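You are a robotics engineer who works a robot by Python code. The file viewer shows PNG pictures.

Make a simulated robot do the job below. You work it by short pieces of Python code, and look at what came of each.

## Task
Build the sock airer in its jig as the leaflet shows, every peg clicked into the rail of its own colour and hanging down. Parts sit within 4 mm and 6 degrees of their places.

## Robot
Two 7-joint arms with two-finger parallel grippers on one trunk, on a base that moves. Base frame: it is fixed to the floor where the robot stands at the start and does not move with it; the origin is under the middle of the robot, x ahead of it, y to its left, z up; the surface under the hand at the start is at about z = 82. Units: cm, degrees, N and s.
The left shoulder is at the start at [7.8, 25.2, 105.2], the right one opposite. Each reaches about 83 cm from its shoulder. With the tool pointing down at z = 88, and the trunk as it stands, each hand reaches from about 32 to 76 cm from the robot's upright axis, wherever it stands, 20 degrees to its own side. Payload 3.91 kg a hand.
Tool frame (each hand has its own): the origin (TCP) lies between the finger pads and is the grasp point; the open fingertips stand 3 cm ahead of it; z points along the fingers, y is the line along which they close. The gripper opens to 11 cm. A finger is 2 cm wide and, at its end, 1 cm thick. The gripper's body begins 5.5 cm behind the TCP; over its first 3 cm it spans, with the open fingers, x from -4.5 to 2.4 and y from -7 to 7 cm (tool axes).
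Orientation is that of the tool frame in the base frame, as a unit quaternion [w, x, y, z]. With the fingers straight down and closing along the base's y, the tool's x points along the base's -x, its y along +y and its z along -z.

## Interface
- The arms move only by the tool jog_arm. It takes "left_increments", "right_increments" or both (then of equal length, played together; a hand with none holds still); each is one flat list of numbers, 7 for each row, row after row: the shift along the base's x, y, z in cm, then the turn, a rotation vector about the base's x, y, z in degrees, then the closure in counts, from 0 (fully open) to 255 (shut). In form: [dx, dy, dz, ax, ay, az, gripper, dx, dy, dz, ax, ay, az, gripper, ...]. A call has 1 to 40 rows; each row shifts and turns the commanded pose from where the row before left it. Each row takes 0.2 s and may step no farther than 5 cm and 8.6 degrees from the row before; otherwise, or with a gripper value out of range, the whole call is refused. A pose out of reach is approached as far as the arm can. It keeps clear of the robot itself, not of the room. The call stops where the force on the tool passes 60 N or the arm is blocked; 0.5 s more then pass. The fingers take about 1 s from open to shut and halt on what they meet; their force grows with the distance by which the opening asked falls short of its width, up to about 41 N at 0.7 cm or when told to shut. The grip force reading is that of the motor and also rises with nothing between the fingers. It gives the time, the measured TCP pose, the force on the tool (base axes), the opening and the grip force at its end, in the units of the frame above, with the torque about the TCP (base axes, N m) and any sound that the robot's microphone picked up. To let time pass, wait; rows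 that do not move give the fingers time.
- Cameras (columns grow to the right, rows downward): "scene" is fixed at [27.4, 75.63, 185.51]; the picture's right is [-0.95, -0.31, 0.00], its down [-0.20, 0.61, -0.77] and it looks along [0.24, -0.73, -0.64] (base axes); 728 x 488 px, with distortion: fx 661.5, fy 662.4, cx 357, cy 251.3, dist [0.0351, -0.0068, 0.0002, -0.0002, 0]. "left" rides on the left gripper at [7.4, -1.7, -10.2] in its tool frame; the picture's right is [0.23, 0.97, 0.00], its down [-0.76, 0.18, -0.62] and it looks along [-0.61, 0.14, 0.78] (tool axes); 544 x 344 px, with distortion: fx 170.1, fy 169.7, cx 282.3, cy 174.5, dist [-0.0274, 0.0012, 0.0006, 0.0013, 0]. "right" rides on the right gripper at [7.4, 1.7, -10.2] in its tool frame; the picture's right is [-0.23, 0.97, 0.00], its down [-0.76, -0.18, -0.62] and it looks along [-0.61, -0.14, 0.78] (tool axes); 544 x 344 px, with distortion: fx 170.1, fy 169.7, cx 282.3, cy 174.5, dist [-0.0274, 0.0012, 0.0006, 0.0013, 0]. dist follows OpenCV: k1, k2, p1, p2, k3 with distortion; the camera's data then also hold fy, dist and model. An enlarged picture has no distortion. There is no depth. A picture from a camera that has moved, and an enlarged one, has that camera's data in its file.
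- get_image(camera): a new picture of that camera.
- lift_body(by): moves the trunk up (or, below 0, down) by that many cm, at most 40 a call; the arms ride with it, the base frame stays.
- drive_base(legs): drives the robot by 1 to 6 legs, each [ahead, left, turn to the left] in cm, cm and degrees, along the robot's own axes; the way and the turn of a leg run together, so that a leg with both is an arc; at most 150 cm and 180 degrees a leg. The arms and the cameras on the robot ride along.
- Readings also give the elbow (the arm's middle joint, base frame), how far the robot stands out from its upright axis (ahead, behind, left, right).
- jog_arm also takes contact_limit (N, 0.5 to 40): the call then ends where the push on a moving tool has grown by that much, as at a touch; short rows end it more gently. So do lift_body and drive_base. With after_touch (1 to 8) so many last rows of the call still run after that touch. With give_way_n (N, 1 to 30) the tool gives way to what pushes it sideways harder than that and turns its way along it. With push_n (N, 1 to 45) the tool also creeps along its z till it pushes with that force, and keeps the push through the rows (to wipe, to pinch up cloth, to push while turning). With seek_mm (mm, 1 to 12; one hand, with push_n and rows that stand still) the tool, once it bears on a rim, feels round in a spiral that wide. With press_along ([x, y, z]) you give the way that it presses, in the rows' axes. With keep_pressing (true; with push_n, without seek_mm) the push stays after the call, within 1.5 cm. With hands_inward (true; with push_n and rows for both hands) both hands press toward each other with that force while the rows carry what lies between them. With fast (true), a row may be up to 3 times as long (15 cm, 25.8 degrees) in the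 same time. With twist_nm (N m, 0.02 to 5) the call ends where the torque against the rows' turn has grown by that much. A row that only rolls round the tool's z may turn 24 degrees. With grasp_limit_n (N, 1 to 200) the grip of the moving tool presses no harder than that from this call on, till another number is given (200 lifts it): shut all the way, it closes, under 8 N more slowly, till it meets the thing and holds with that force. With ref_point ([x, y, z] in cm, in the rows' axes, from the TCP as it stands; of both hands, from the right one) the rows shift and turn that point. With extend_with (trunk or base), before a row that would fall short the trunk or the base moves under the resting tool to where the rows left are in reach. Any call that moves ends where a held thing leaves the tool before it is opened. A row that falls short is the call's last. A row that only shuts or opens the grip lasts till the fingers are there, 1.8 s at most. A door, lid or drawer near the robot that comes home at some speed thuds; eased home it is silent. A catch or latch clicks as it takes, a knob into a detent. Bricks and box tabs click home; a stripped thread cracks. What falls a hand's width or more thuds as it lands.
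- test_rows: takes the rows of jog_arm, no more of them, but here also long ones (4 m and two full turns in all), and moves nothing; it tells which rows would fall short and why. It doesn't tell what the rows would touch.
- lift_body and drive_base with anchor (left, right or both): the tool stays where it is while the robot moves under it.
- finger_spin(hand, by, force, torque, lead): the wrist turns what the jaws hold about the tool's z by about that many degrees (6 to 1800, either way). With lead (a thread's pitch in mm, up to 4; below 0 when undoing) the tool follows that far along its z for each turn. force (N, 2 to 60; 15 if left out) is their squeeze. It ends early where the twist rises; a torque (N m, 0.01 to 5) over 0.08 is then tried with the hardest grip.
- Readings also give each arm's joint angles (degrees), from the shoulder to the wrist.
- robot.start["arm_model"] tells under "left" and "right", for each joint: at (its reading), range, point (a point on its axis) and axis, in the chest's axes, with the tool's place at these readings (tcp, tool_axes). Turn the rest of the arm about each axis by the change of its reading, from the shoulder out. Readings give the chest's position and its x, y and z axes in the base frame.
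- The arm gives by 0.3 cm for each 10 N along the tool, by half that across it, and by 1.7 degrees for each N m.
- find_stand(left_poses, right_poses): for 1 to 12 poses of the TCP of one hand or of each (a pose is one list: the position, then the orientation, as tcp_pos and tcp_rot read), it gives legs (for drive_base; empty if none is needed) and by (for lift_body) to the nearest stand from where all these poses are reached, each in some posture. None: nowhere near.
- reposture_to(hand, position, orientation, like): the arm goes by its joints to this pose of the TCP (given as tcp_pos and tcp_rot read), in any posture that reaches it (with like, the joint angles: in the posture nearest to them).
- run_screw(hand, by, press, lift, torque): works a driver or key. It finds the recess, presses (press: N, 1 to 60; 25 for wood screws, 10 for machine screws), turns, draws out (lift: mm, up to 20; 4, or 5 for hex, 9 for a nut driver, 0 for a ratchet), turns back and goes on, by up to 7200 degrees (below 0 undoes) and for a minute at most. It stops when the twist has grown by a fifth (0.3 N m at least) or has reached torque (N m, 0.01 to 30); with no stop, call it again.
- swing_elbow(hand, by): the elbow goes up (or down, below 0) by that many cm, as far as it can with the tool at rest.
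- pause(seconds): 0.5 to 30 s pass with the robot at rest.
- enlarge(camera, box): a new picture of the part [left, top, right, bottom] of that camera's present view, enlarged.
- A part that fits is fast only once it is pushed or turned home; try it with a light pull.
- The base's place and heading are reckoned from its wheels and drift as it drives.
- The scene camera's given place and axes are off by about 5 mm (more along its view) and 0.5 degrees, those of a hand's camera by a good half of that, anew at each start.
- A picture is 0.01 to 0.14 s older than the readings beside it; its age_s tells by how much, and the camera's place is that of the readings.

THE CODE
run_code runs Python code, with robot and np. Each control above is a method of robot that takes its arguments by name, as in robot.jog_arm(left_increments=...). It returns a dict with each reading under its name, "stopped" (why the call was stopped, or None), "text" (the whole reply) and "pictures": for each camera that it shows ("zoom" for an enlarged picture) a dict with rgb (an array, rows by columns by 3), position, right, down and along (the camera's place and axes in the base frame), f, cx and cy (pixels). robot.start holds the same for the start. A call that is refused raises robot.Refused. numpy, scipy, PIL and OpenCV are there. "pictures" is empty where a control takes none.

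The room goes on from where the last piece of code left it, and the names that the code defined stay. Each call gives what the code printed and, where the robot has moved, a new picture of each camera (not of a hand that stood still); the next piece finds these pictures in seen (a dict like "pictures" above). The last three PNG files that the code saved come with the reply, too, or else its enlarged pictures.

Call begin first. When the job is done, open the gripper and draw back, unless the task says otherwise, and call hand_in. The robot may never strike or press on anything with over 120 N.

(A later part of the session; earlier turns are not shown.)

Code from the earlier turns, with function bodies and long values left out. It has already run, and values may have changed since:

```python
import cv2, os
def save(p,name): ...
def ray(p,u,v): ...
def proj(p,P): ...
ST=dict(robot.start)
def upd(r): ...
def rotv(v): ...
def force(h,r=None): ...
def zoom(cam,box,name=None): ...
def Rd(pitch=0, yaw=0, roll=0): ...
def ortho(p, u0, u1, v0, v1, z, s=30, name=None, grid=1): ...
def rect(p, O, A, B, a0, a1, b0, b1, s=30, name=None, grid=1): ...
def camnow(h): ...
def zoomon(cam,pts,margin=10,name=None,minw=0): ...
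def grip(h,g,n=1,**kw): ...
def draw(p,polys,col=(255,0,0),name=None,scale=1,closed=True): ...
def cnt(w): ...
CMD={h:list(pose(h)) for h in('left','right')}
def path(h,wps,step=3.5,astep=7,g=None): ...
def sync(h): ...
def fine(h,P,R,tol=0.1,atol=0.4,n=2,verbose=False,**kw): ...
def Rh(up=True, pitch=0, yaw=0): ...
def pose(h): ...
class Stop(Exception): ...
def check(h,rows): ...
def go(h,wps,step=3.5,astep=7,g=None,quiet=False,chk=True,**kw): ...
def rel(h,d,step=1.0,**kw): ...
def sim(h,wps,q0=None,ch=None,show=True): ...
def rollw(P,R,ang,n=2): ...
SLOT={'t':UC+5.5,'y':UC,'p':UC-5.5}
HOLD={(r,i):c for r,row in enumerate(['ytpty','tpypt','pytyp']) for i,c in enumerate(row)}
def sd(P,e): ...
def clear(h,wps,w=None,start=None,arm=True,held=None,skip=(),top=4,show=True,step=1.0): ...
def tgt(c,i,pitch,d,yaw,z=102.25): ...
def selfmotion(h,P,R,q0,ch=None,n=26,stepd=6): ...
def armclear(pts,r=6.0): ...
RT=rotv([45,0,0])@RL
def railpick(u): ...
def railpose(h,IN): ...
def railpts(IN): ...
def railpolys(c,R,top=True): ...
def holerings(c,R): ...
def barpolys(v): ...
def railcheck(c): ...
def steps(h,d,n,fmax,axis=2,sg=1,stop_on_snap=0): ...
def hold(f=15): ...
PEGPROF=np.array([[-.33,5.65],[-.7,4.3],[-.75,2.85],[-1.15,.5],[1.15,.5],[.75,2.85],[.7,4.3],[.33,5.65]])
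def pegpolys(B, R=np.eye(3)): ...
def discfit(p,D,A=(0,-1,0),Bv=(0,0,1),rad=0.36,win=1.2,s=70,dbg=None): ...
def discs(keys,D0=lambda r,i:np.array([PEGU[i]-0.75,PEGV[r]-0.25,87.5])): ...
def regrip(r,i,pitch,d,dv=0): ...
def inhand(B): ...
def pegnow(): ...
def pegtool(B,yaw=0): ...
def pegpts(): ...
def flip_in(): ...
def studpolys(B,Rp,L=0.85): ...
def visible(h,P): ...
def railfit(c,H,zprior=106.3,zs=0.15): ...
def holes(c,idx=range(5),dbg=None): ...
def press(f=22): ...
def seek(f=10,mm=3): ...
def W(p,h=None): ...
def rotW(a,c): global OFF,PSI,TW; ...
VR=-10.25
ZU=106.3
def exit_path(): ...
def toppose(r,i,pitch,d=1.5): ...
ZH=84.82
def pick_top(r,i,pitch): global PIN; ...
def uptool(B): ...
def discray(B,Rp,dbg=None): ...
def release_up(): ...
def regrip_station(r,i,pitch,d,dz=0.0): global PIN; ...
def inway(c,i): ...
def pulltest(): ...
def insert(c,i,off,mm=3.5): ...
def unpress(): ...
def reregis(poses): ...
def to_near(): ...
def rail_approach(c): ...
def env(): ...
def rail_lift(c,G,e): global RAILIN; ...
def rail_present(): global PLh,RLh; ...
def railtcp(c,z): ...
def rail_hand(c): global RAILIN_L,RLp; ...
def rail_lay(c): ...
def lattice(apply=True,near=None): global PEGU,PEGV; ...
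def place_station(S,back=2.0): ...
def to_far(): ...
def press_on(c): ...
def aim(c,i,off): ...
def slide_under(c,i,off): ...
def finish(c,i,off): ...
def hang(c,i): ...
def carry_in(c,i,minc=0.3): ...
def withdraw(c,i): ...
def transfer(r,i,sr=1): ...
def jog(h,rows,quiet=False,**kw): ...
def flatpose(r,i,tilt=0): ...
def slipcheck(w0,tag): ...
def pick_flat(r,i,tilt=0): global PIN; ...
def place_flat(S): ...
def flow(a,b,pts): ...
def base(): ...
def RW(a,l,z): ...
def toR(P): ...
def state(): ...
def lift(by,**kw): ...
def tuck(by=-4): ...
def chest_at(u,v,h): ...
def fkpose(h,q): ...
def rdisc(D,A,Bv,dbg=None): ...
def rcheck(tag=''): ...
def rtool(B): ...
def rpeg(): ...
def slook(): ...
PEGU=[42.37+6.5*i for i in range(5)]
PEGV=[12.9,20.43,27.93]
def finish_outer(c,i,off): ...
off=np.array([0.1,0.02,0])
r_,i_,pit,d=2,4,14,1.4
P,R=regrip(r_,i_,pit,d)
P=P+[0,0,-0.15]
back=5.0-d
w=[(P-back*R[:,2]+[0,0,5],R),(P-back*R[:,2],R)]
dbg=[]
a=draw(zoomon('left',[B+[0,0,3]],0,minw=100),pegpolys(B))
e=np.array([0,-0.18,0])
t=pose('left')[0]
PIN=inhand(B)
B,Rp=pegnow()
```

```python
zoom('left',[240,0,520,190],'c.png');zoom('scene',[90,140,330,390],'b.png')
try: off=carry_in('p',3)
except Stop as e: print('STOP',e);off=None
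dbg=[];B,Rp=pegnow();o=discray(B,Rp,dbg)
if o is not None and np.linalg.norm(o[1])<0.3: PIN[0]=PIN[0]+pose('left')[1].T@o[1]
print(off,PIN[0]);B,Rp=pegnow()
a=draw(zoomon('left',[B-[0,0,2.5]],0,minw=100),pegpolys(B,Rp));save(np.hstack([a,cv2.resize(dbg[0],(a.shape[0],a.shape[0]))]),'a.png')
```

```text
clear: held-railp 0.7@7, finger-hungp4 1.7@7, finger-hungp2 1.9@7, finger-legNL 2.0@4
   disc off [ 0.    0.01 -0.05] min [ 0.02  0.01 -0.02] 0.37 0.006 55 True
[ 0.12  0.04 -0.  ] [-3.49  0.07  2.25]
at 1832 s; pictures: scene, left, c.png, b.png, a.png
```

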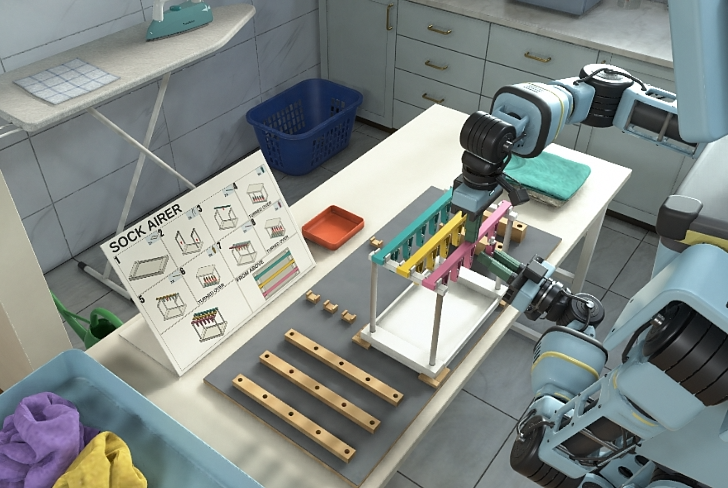

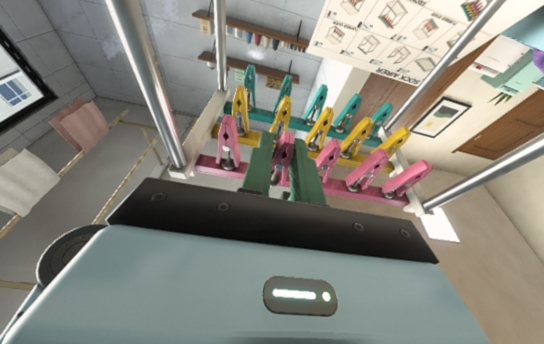

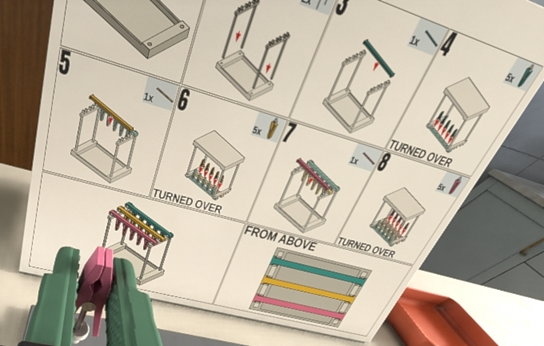

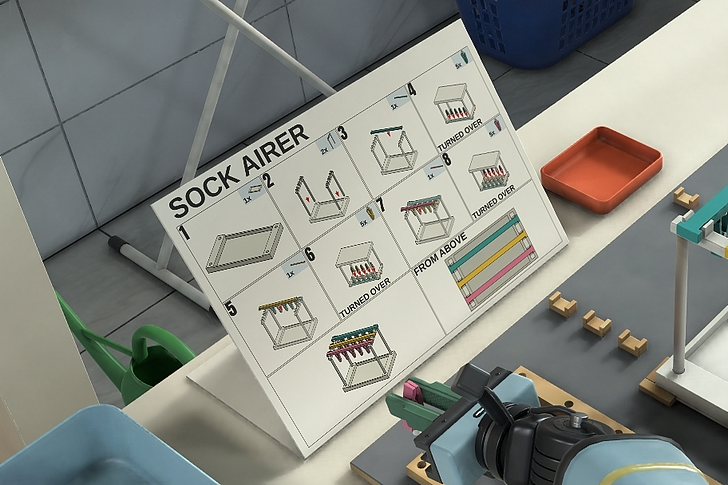

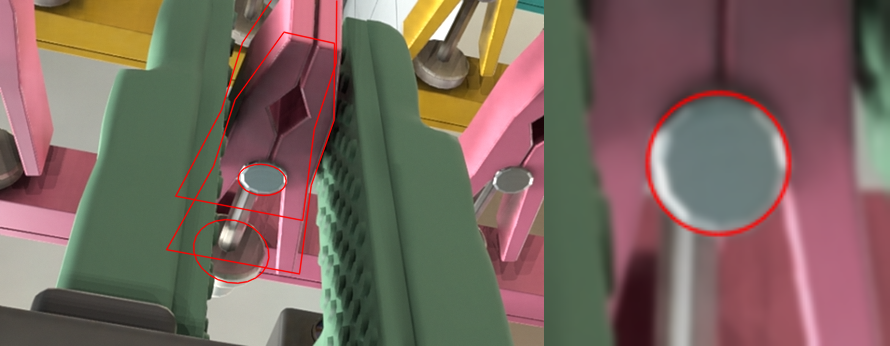

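```python
off=np.array([0.1,0.03,0]);slide_under('p',3,off);finish('p',3,off)
```

```text
peg vs hole [-0.06  0.11 -1.61] F [-0.1 -0.4  0.3] R [ 0.4  0.3 21.3]
   >> the left tool went since the first touch: [-0.06, 0.08, 0.82] | heard: snap | stopped in row 3 (left hand): it sank and bears again, or is held from two sides; the commanded pose is now the measured one
L t=1838 [ 40.85 -15.01 102.18] z [0.98 0.   0.22] F [-1.3  1.3 -5.8] T [ 0.02 -0.02 -0.01] open 1.6 gf 41.0 q [29, 7, -74, 101, -77, -75, 83] stopped in row 3 (left hand): it sank and bears again, or is held from two sides; the commanded pose is now the measured one
   end vs nominal [ 0.04  0.12 -0.22] aimed [0.1  0.03 0.  ] R [-0.6  0.3 21.7]
   pull [ 0.7 -1.3  4.9] moved -0.02
clear: finger-hungp3 0.6@0, finger-hungwp3 1.4@0, finger-hungp2 1.6@0, finger-legNL 1.7@2
at 1850 s; pictures: scene, left, a.png, b.png
```

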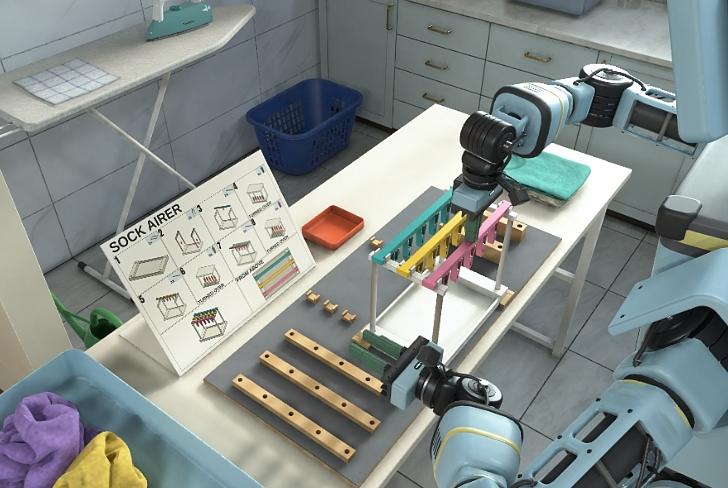

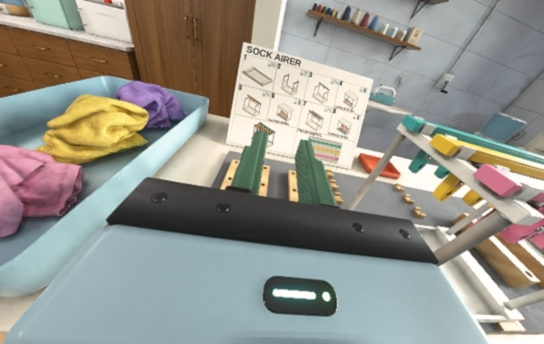

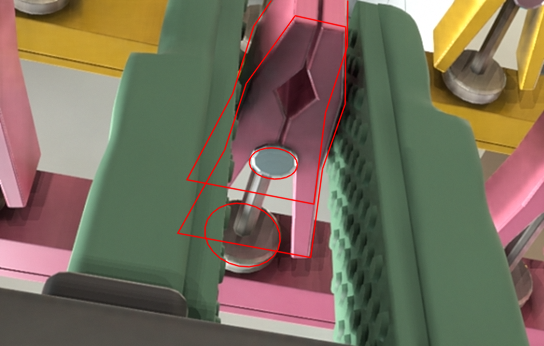

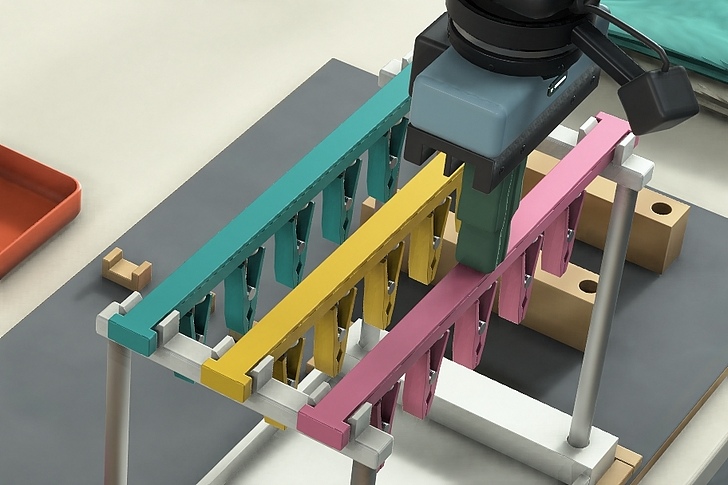

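```python
unpress();sync('right')
ims=[]
go('right',[([43.5,-10.4,118],Rd(0,0))],quiet=True);upd(robot.pause(seconds=0.6))
rows=[]
for c,uu in(('p',41.5),('y',47),('t',52.5)):
    go('right',[([uu,-10.4,116],Rd(0,0))],quiet=True);upd(robot.pause(seconds=0.6));ims=[]
    for v in(3.9,-24.7):
        p=zoomon('right',[[SLOT[c],v,107.55]],0,minw=90);ims.append(ortho(p,SLOT[c]-2,SLOT[c]+2,v-2,v+2,107.55,90,grid=0.5))
    rows.append(np.hstack(ims))
save(np.vstack(rows[::-1]),'a.png')
```

```text
at 1858 s; pictures: scene, right, left, a.png
```

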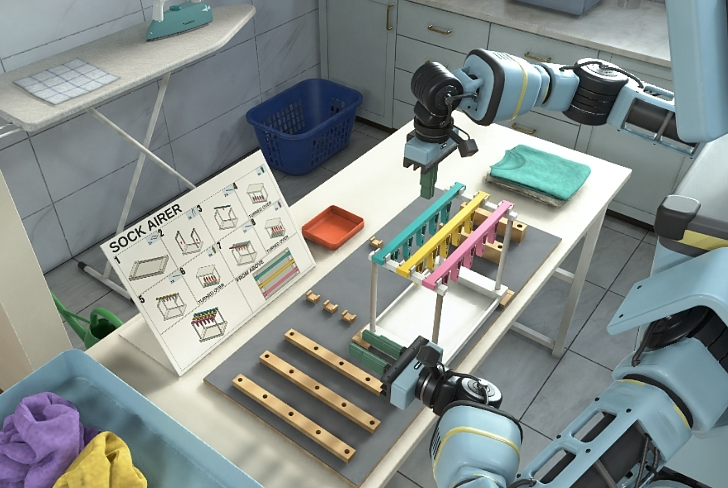

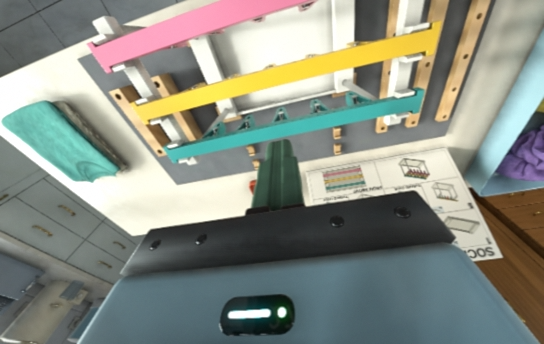

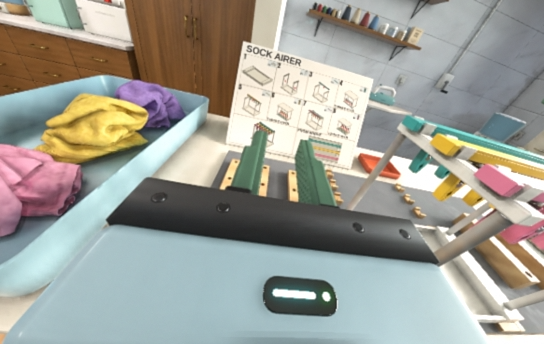

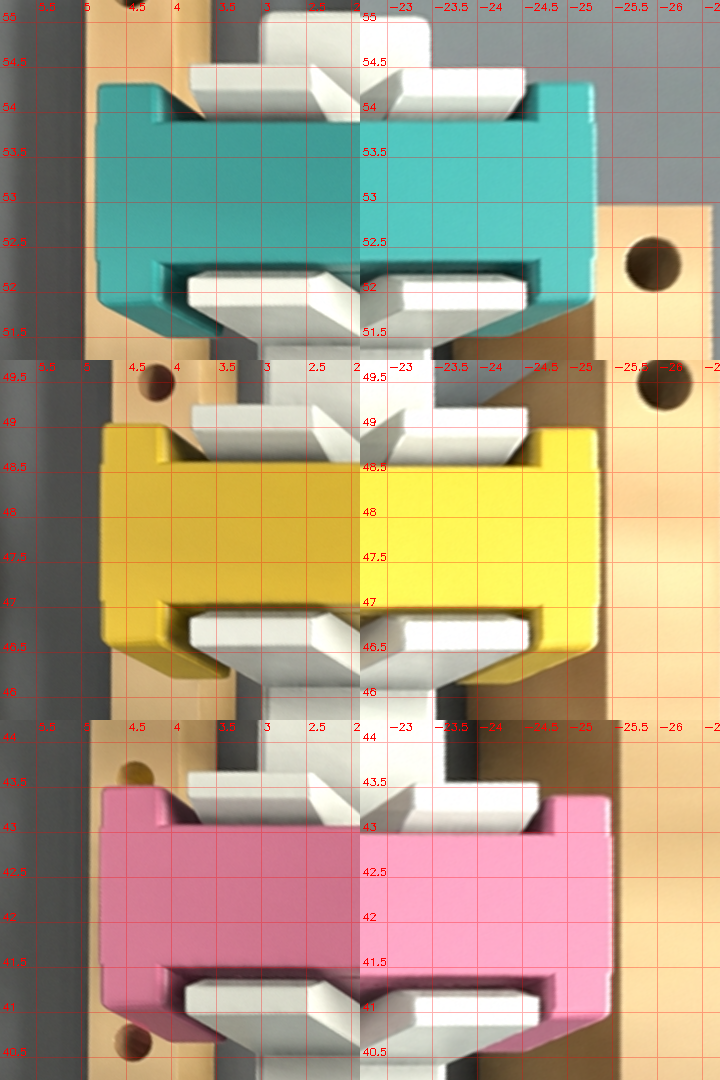

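```python
w=[([50,-20,121],Rd(0,0)),([46,-42,122],Rd(0,0))];assert clear('right',w)>2;go('right',w,quiet=True)
R=Rh(False,-8,0)
w=flip_in()+[([33,-8.5,104.5],R)]
assert clear('left',w,11,start=CMD['left'])>-9
assert clear('left',w)>0.8
go('left',w,step=3.5,astep=8,quiet=True)
assert clear('left',w[-1:],11)>0.8
grip('left',0,n=2,quiet=True);upd(robot.pause(seconds=0.6))
zoom('left',[130,70,430,230],'a.png')
res={}
for c in 'pyt':
    for i in range(5):
        B=np.array([SLOT[c],VR+4.8*(2-i),ZU]);D=B+[-0.62,0,-2.85]
        u_,v_=proj(camnow('left'),D)[0]
        p=zoomon('left',[D],0,minw=90);X,rad,rs,con=discfit(p,D,win=0.9)
        print(c,i,(X-D).round(2),round(rad,2),round(rs,3),round(con))
```

```text
clear: >3
clear: finger-legNL -0.4@4, finger-hungp0 1.7@4, finger-hungwp0 2.6@5, finger-barL 3.2@5
clear: finger-legNL 1.7@4, finger-hungp0 3.4@4, finger-barL 3.5@4
clear: finger-hungwp3 5.4@0, finger-railp 5.5@0, finger-hungwp1 5.6@0, finger-hungp1 5.8@0
p 0 [ 0.   -0.14 -0.34] 0.36 0.007 88
p 1 [ 0.   -0.13 -0.37] 0.36 0.005 76
p 2 [ 0.   -0.11 -0.29] 0.36 0.006 84
p 3 [ 0.   -0.07 -0.24] 0.36 0.006 83
p 4 [ 0.   -0.1  -0.24] 0.37 0.004 88
y 0 [ 0.   -0.06 -0.36] 0.37 0.006 135
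y 1 [ 0.   -0.12 -0.3 ] 0.36 0.005 77
y 2 [ 0.   -0.04 -0.33] 0.37 0.026 18
y 3 [ 0.   -0.08 -0.31] 0.36 0.006 98
y 4 [ 0.   -0.15 -0.23] 0.37 0.005 132
t 0 [ 0.   -0.19 -0.35] 0.38 0.003 60
t 1 [ 0.   -0.3   0.44] 0.35 0.026 60
t 2 [ 0.   -0.24  0.42] 0.22 0.013 25
t 3 [0.   0.03 0.31] 0.35 0.02 67
t 4 [ 0.   -0.08 -0.27] 0.39 0.006 63
at 1872 s; pictures: scene, right, left, a.png
```

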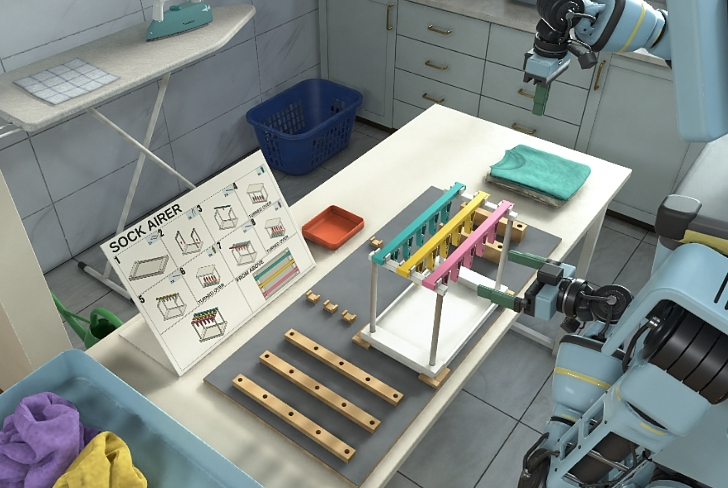

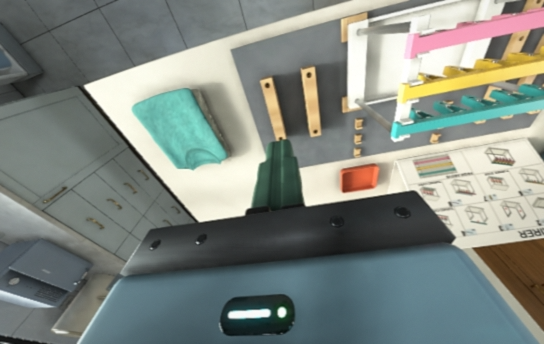

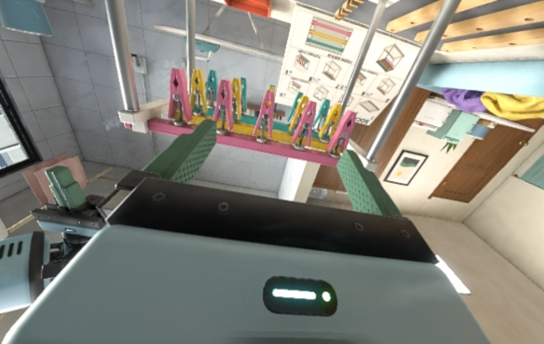

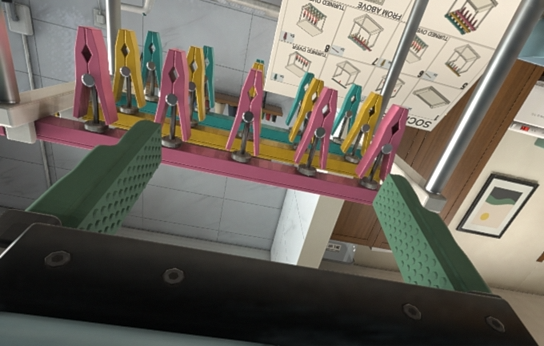

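```python
R=Rh(False,0,0)
w=[([36,-8.5,97.5],R)];assert clear('left',w,11)>1
go('left',w,step=2,astep=5,quiet=True);upd(robot.pause(seconds=0.6))
tiles=[]
for c in 'typ':
    row=[]
    for i in range(5):
        B=np.array([SLOT[c],VR+4.8*(2-i),ZU-0.2]);D=B+[-0.62,0,-2.85]
        p=zoomon('left',[B-[0,0,3]],0,minw=90);X,rad,rs,con=discfit(p,D,win=0.9)
        print(c,i,(X-D).round(2),round(rad,2),round(rs,3),round(con))
        row.append(rect(p,D,[0,-1,0],[0,0,1],-2,2,-4,3.6,45,grid=0))
    tiles.append(np.hstack(row))
save(np.vstack(tiles),'a.png')
zoom('left',[120,60,440,230],'b.png')
```

```text
clear: finger-hungp3 3.2@0, finger-hungp0 3.3@0, finger-hungp1 3.7@0, finger-hungp2 4.4@0
t 0 [ 0.   -0.1  -0.18] 0.39 0.008 52
t 1 [ 0.  -0.2  0.4] 0.31 0.035 73
t 2 [ 0.   -0.11  0.24] 0.41 0.038 4
t 3 [ 0.    0.   -0.08] 0.37 0.009 62
t 4 [0.   0.44 0.65] 0.33 0.065 25
y 0 [ 0.    0.01 -0.17] 0.37 0.008 116
y 1 [ 0.   -0.01 -0.11] 0.37 0.01 113
y 2 [ 0.   -0.03  0.  ] 0.43 0.005 55
y 3 [ 0.    0.02 -0.09] 0.37 0.007 119
y 4 [   0.   2389.7  5884.71] 0.25 0.021 27
p 0 [ 0.   -0.08 -0.21] 0.37 0.009 79
p 1 [ 0.   -0.05 -0.27] 0.37 0.006 69
p 2 [ 0.   -0.   -0.11] 0.37 0.005 53
p 3 [ 0.    0.04 -0.  ] 0.37 0.006 59
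p 4 [ 0.   -0.03  0.47] 0.31 0.042 1
at 1873 s; pictures: scene, left, a.png, b.png
```

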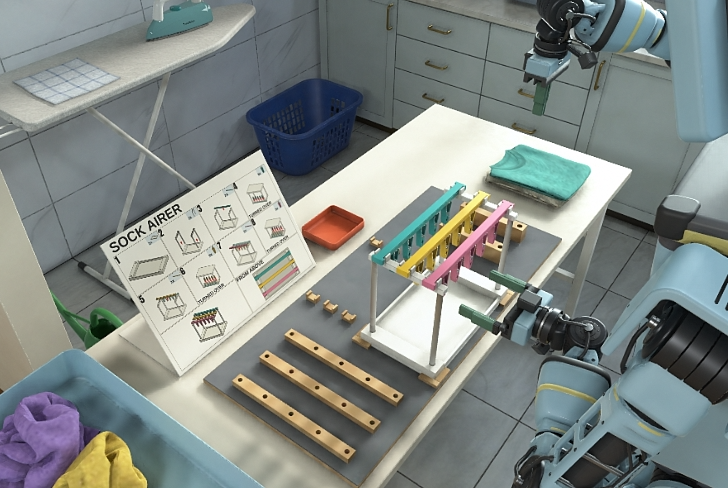

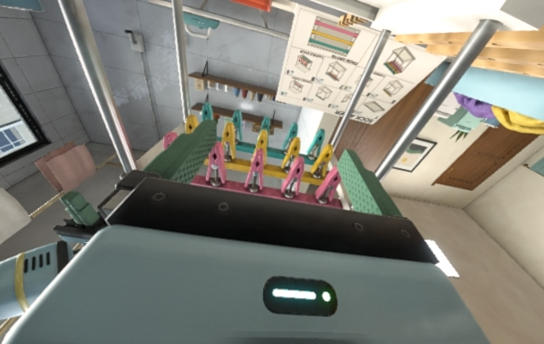

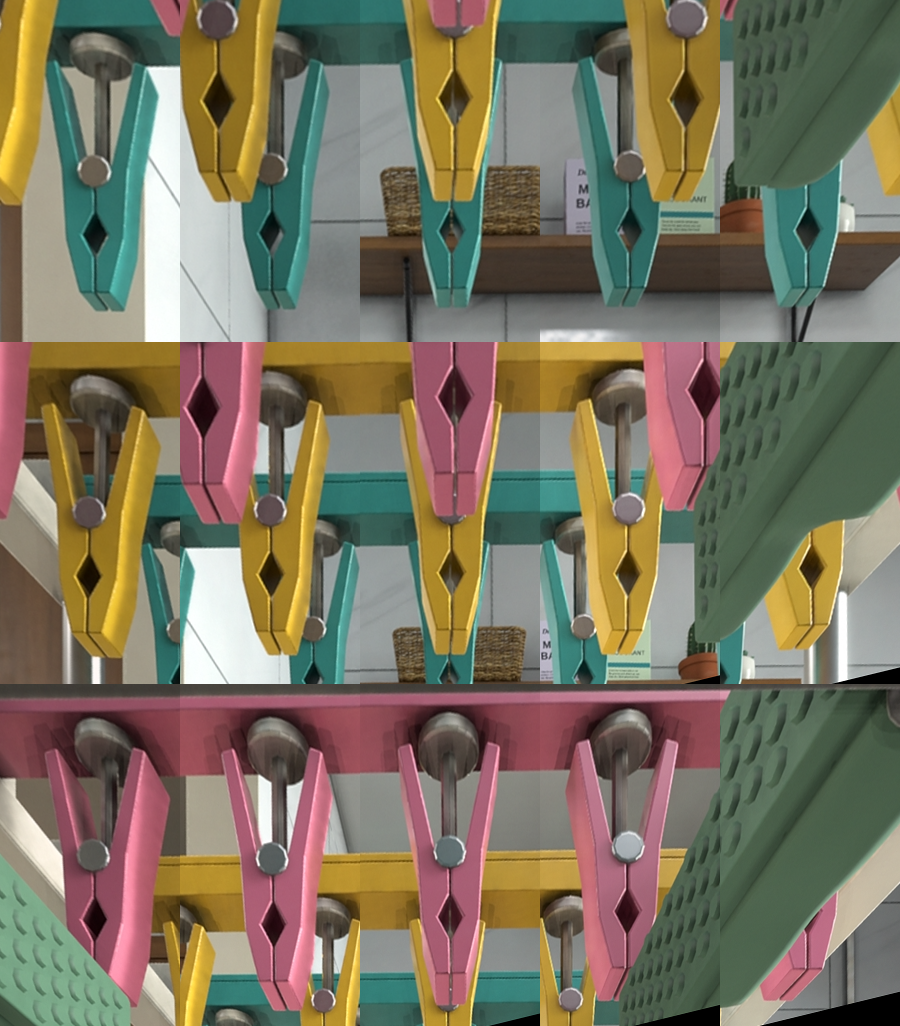

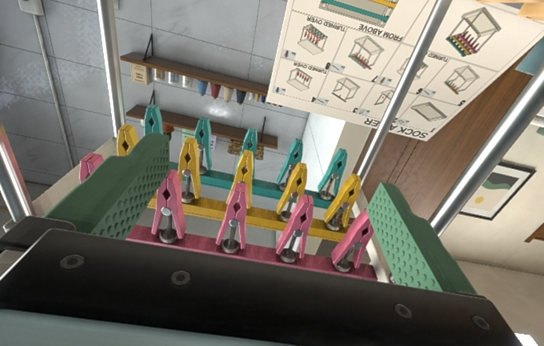

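```python
def yawtile(c,i):
    B=np.array([SLOT[c],VR+4.8*(2-i),ZU-0.2]);D=B+[-0.58,0,-0.6]
    p=zoomon('left',[D],0,minw=90);d=D-p['position'];print(c,i,'elev tan',round(d[2]/d[0],2),'dist',round(np.linalg.norm(d),1))
    return rect(p,D,[0,-1,0],[0,0,1],-1.8,1.8,-1.0,1.2,130,grid=0)
R=Rh(False,0,0)
w=[([35,-9,96],R)];go('left',w,g=cnt(1),step=2,quiet=True)
T=[]
for v,idx in((-5.0,0),(-12.5,4)):
    w=[([35.5,v,96],R)];assert clear('left',w,1)>1
    go('left',w,step=2,quiet=True);upd(robot.pause(seconds=0.6))
    T.append(np.hstack([yawtile(c,idx) for c in 'typ']))
im=np.vstack(T)
save(im,'a.png')
```

```text
clear: >3
t 0 elev tan 0.6 dist 32.6
y 0 elev tan 0.75 dist 28.1
p 0 elev tan 1.01 dist 24.0
clear: >3
t 4 elev tan 0.6 dist 32.7
y 4 elev tan 0.75 dist 28.2
p 4 elev tan 1.0 dist 24.1
at 1878 s; pictures: scene, left, a.png
```

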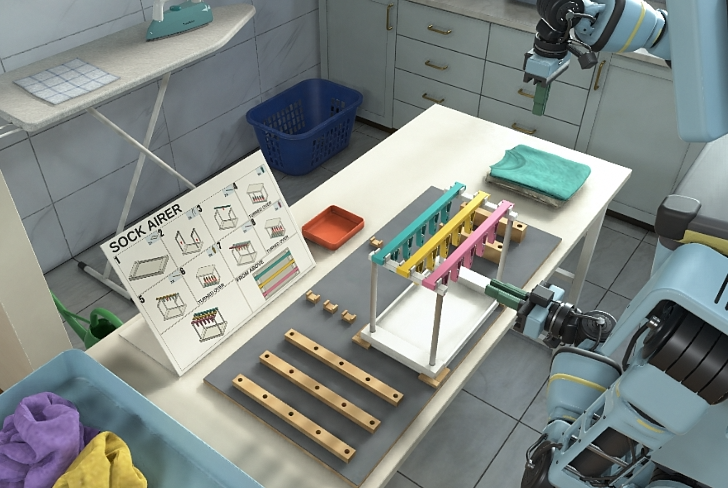

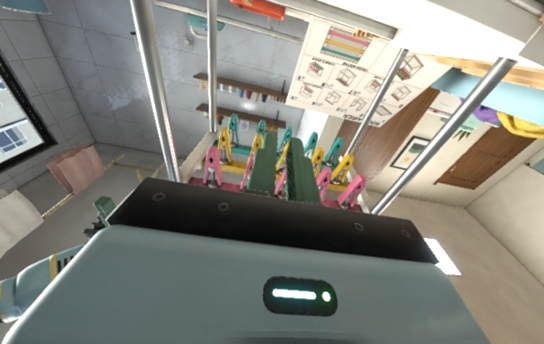

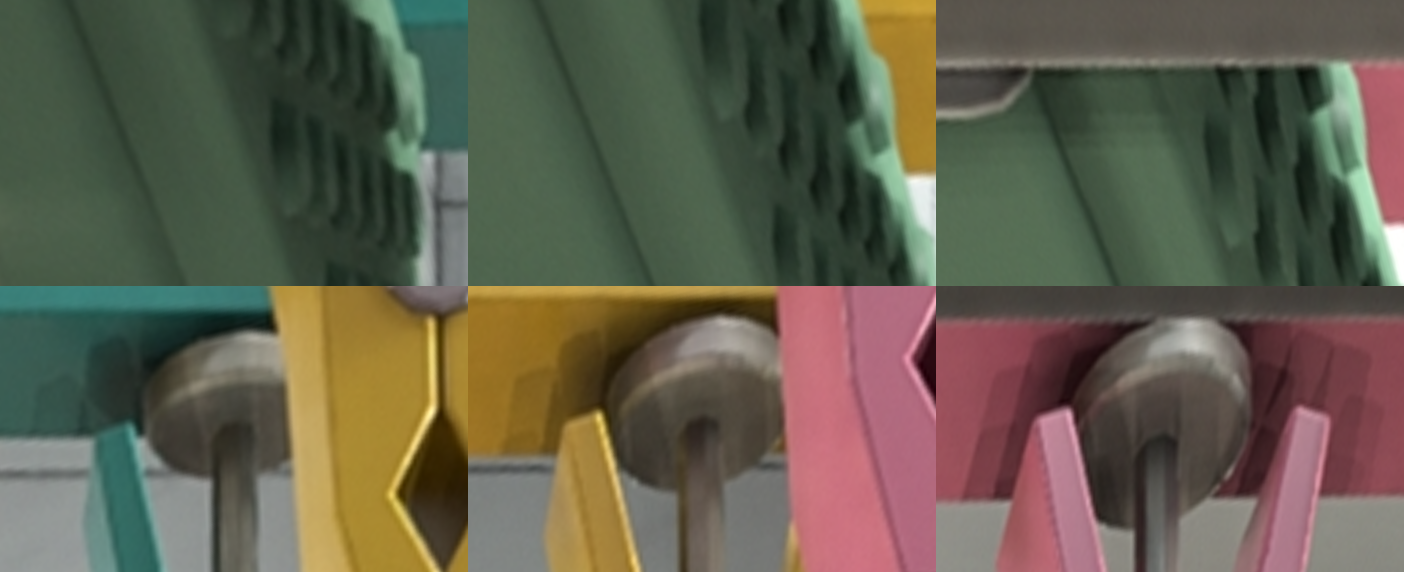

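```python
w=[([36,-8.5,96.5],R)];go('left',w,step=2,quiet=True);upd(robot.pause(seconds=0.6))
T=[np.hstack([yawtile(c,idx) for c in 'typ']) for idx in(0,4)]
im=np.vstack(T)
for y in range(0,im.shape[0],26): im[y,::4]=(255,0,0)
save(im,'a.png')
```

```text
t 0 elev tan 0.6 dist 32.7
y 0 elev tan 0.76 dist 28.4
p 0 elev tan 1.02 dist 24.5
t 4 elev tan 0.6 dist 32.8
y 4 elev tan 0.76 dist 28.5
p 4 elev tan 1.02 dist 24.6
at 1880 s; pictures: scene, left, a.png
```

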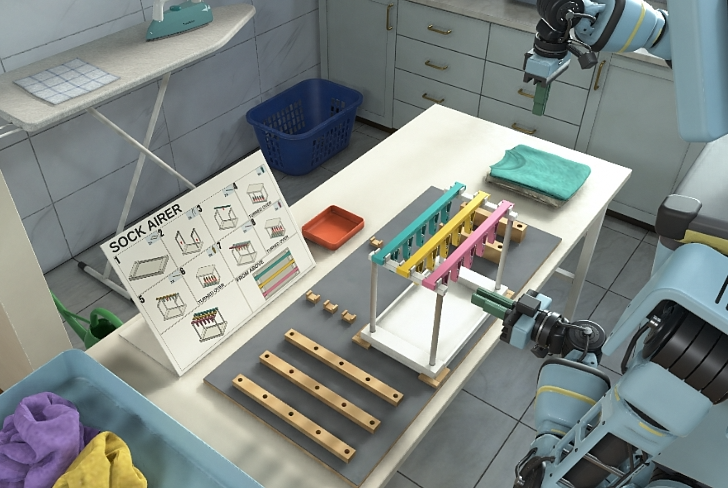

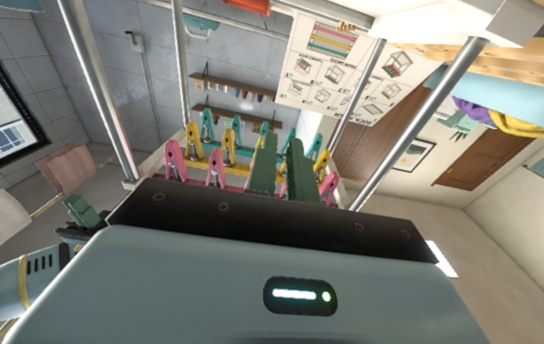

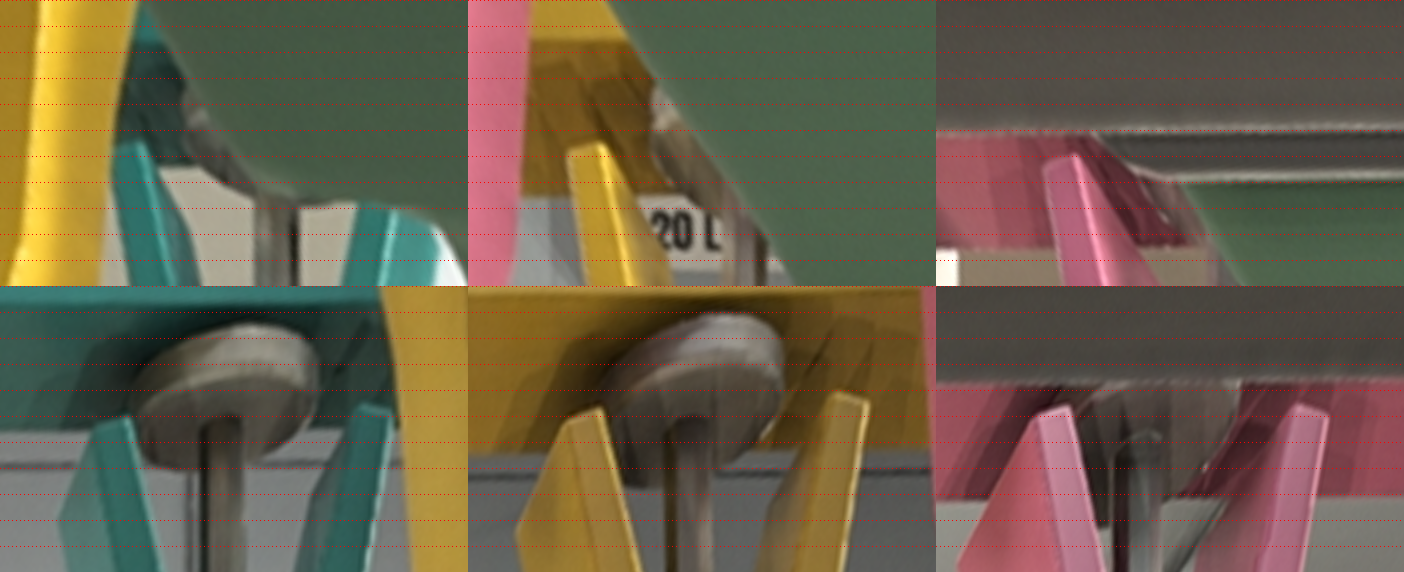

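```python
print(PEGPROF)
R=Rh(True,0,90)
w=[([48,-42,112],Rd(0,-60)),([50,-38,104],RT),([48.5,-31.5,97],R)]
print(CMD['right'][1],RT);sim('right',w);clear('right',w,11);print(check('right',path('right',w)))
```

```text
[[-0.33  5.65]
 [-0.7   4.3 ]
 [-0.75  2.85]
 [-1.15  0.5 ]
 [ 1.15  0.5 ]
 [ 0.75  2.85]
 [ 0.7   4.3 ]
 [ 0.33  5.65]]
[[-1.  0. -0.]
 [ 0.  1.  0.]
 [ 0.  0. -1.]] [[-0.    1.    0.  ]
 [ 0.71  0.    0.71]
 [ 0.71  0.   -0.71]]
[ 48 -42 112] z [ 0.  0. -1.] q [109, 51, -99, 95, -82, 90, -77] minmargin 13 err 0.0 elbow [ 24. -61. 131.] wrist [ 48. -42. 131.]
[ 50 -38 104] z [ 0.    0.71 -0.71] q [84, 56, -85, 83, -53, 66, -75] minmargin 29 err 0.0 elbow [ 22. -63. 121.] wrist [ 50. -51. 117.]
[ 48.5 -31.5  97. ] z [0. 1. 0.] q [53, 42, -65, 64, -19, 72, -111] minmargin 43 err 0.0 elbow [ 21. -57. 109.] wrist [ 49. -51.  97.]
clear: finger-legFR 4.0@2, motor-holders 5.4@2, finger-holders 8.8@2
None
at 1880 s; pictures: scene
```

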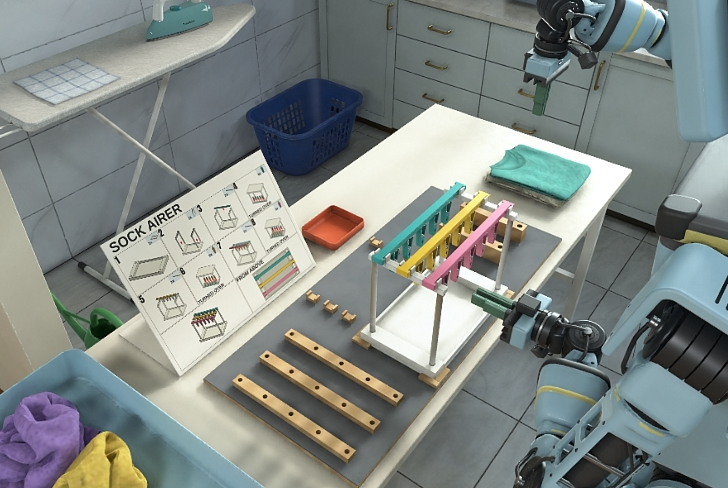

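```python
R=Rh(False,0,90)
w=[([50,-42,114],Rd(0,45)),([52,-38,110],Rd(45,90)),([52,-31.5,104],R)]
sim('right',w);cl=clear('right',w,11);ck=check('right',path('right',w));print(ck)
w2=[([48,-42,114],Rd(0,-60)),([51,-38,108],RT),([52,-34,104],Rh(True,0,90))];w2+=rollw(np.array([52,-34,104.]),Rh(True,0,90),180)+[([52,-31.5,104],R)]
sim('right',w2);cl2=clear('right',w2,11);ck2=check('right',path('right',w2));print(ck2)
```

```text
[ 50 -42 114] z [ 0.  0. -1.] q [104, 48, -89, 89, -85, 97, -172] minmargin 0 err 4.2 elbow [ 25. -60. 129.] wrist [ 50. -42. 133.]
[ 52 -38 110] z [ 0.    0.71 -0.71] q [59, 37, -25, 79, -88, 100, -172] minmargin 0 err 24.2 elbow [ 24. -56. 111.] wrist [ 52. -51. 123.]
[ 52.  -31.5 104. ] z [0. 1. 0.] q [43, 8, 13, 64, -88, 105, -172] minmargin 0 err 30.2 elbow [ 22. -42. 101.] wrist [ 52. -50. 104.]
clear: finger-raily 3.3@2, finger-barR 3.9@2, finger-legFR 4.7@2, finger-railt 4.7@2
right hand would fall short: row 6, 7, 8, 9, 10, 11, 12, 13, 14, 15, 16, 18, 19, 20, 21, 22, 23 (row 6: joint 7 at its end (1 is at the shoulder); short by 0.7 cm and 4.0 degrees; another posture of the arm reaches the last pose; with extend_with the robot looks for a place from which the rows are in reach)
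[ 48 -42 114] z [ 0.  0. -1.] q [112, 51, -99, 94, -80, 92, -77] minmargin 12 err 0.0 elbow [ 24. -61. 132.] wrist [ 48. -42. 133.]
[ 51 -38 108] z [ 0.    0.71 -0.71] q [89, 55, -86, 82, -52, 69, -73] minmargin 27 err 0.0 elbow [ 22. -62. 123.] wrist [ 51. -51. 121.]
[ 52 -34 104] z [0. 1. 0.] q [61, 44, -66, 62, -18, 75, -104] minmargin 40 err 0.0 elbow [ 23. -58. 112.] wrist [ 52. -53. 104.]
[ 52. -34. 104.] z [0. 1. 0.] q [68, 45, -80, 62, -7, 74, -19] minmargin 40 err 0.0 elbow [ 23. -59. 114.] wrist [ 52. -53. 104.]
[ 52. -34. 104.] z [0. 1. 0.] q [72, 46, -88, 62, -2, 74, 68] minmargin 41 err 0.0 elbow [ 24. -59. 116.] wrist [ 52. -53. 104.]
[ 52.  -31.5 104. ] z [0. 1. 0.] q [72, 44, -87, 65, -3, 70, 68] minmargin 45 err 0.0 elbow [ 24. -58. 115.] wrist [ 52. -51. 104.]
clear: finger-raily 3.3@5, finger-barR 3.9@5, finger-legFR 4.7@5, finger-railt 4.7@5
None
at 1880 s; pictures: scene
```

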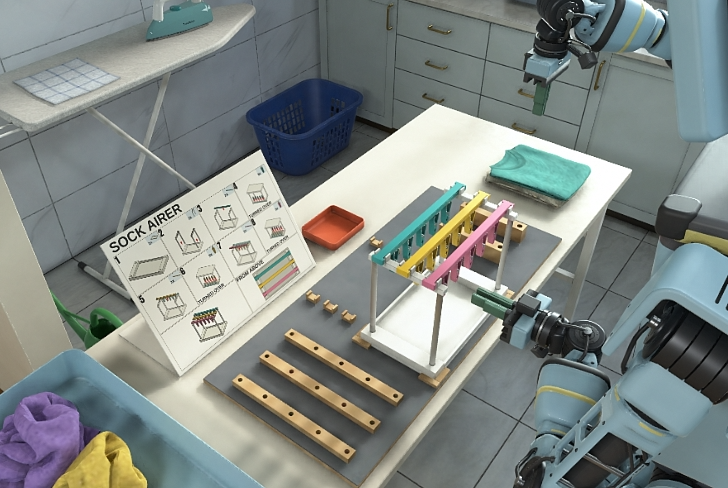

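```python
go('right',w2,g=0,step=3,astep=8,quiet=True);upd(robot.pause(seconds=0.6))
def pegR(yaw=0,roll=0,pit=0): return rotv([0,0,yaw])@rotv([roll,pit,0])@rotv([180,0,0])
PR={}
ims=[]
for c in 'ty':
    B=np.array([SLOT[c],VR-9.6,ZU-0.2]);p=zoomon('right',[B-[0,0,2.6]],0,minw=90);PR[c]=p
    ims.append(cv2.resize(p['rgb'][:,130:410],None,fx=2.5,fy=2.5,interpolation=cv2.INTER_CUBIC))
save(np.hstack(ims),'a.png');print(PR['t']['position'])
```

```text
[ 50.39 -41.29  96.75]
at 1890 s; pictures: scene, right, a.png
```

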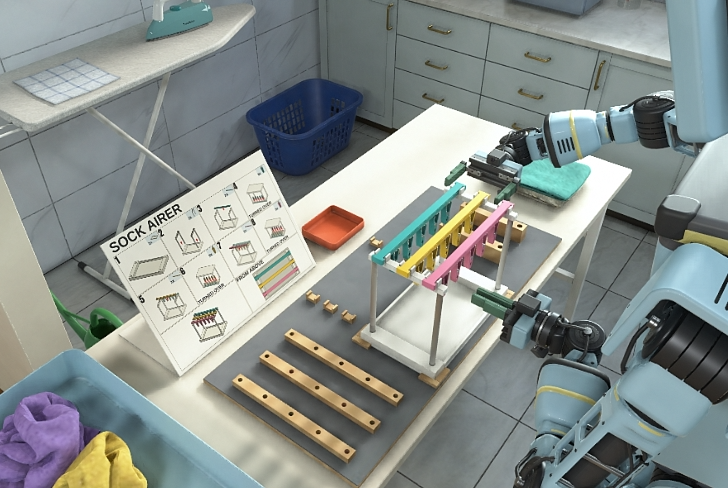

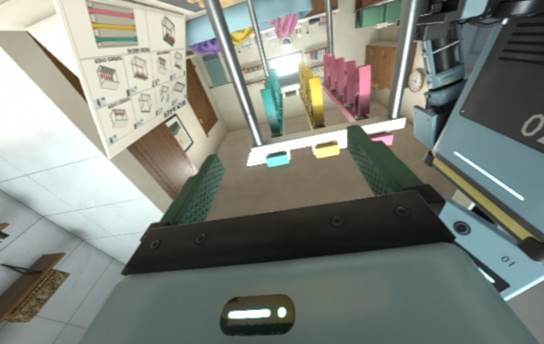

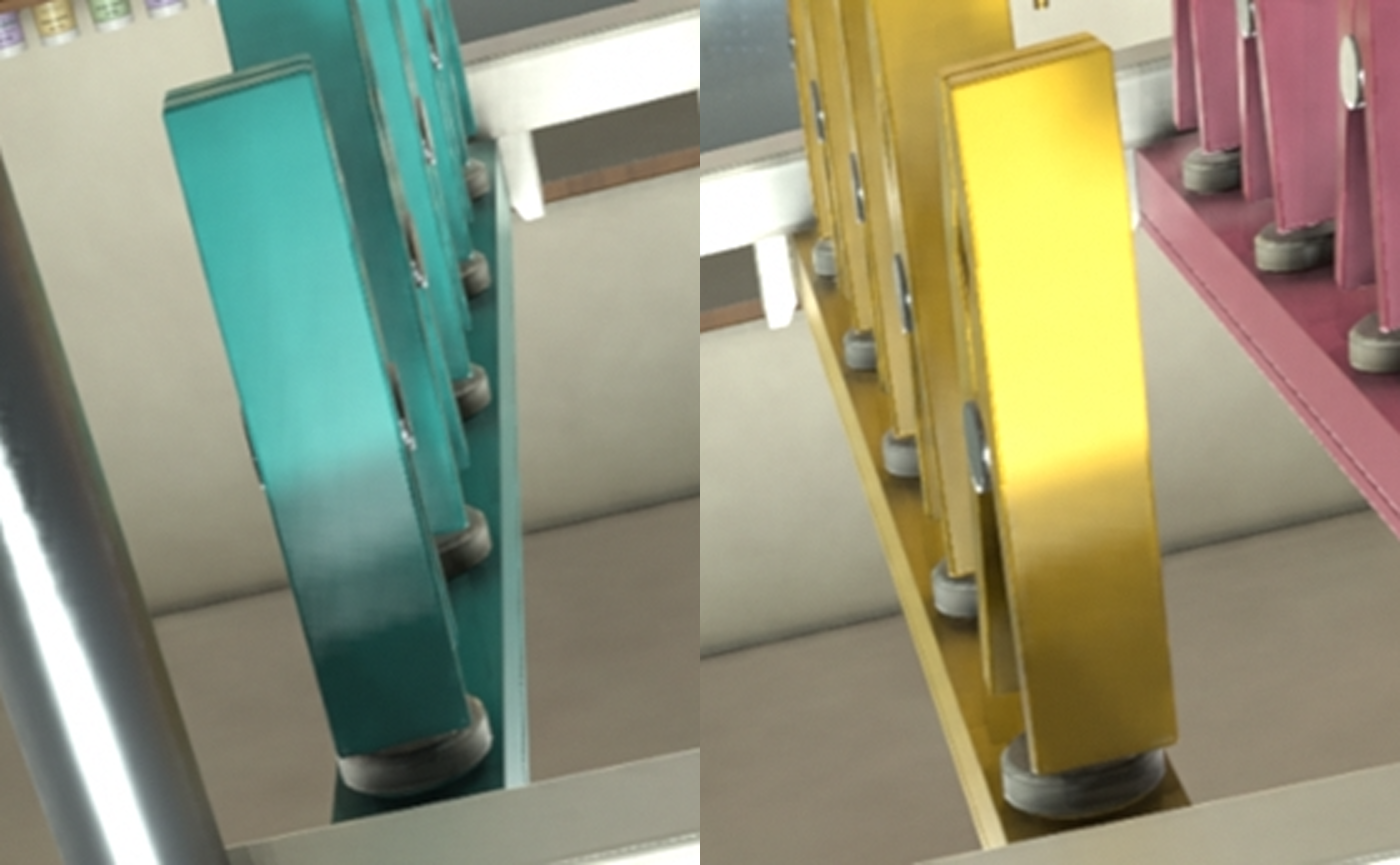

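```python
def onv(p,x,y,v):
    o,d=ray(p,x,y);return o+d*(v-o[1])/d[1]
v4=VR-9.6
a=onv(PR['y'],(1030-700)/2.5+130,770/2.5,v4-1.15);b=onv(PR['y'],(989-700)/2.5+130,693/2.5,v4+1.1);print('y4',a,b,np.degrees(np.arctan2(b[0]-a[0],b[1]-a[1])))
a=onv(PR['t'],468/2.5+130,722/2.5,v4-1.15);b=onv(PR['t'],457/2.5+130,642/2.5,v4+1.1);print('t4',a,b,np.degrees(np.arctan2(b[0]-a[0],b[1]-a[1])))
R=Rh(False,0,90)
w=[([48,-29.5,104],R)];assert clear('right',w,11)>1;go('right',w,step=1.5,quiet=True);upd(robot.pause(seconds=0.6))
ims=[]
for c in 'tp':
    B=np.array([SLOT[c],v4,ZU-0.2]);p=zoomon('right',[B-[0,0,2.6]],0,minw=90);PR[c]=p
    ims.append(cv2.resize(p['rgb'][:,130:410],None,fx=2.5,fy=2.5,interpolation=cv2.INTER_CUBIC))
save(np.hstack(ims),'a.png');print(PR['t']['position'])
```

```text
y4 [ 48.22 -21.   105.64] [ 48.27 -18.75 105.82] 1.3337000364657257
t4 [ 52.57 -21.   105.6 ] [ 52.73 -18.75 105.79] 4.191849675719877
clear: finger-railp 1.6@0, finger-railt 1.6@0, finger-barR 1.9@0, finger-legFR 2.1@0
[ 46.39 -39.41  96.52]
at 1892 s; pictures: scene, right, a.png
```

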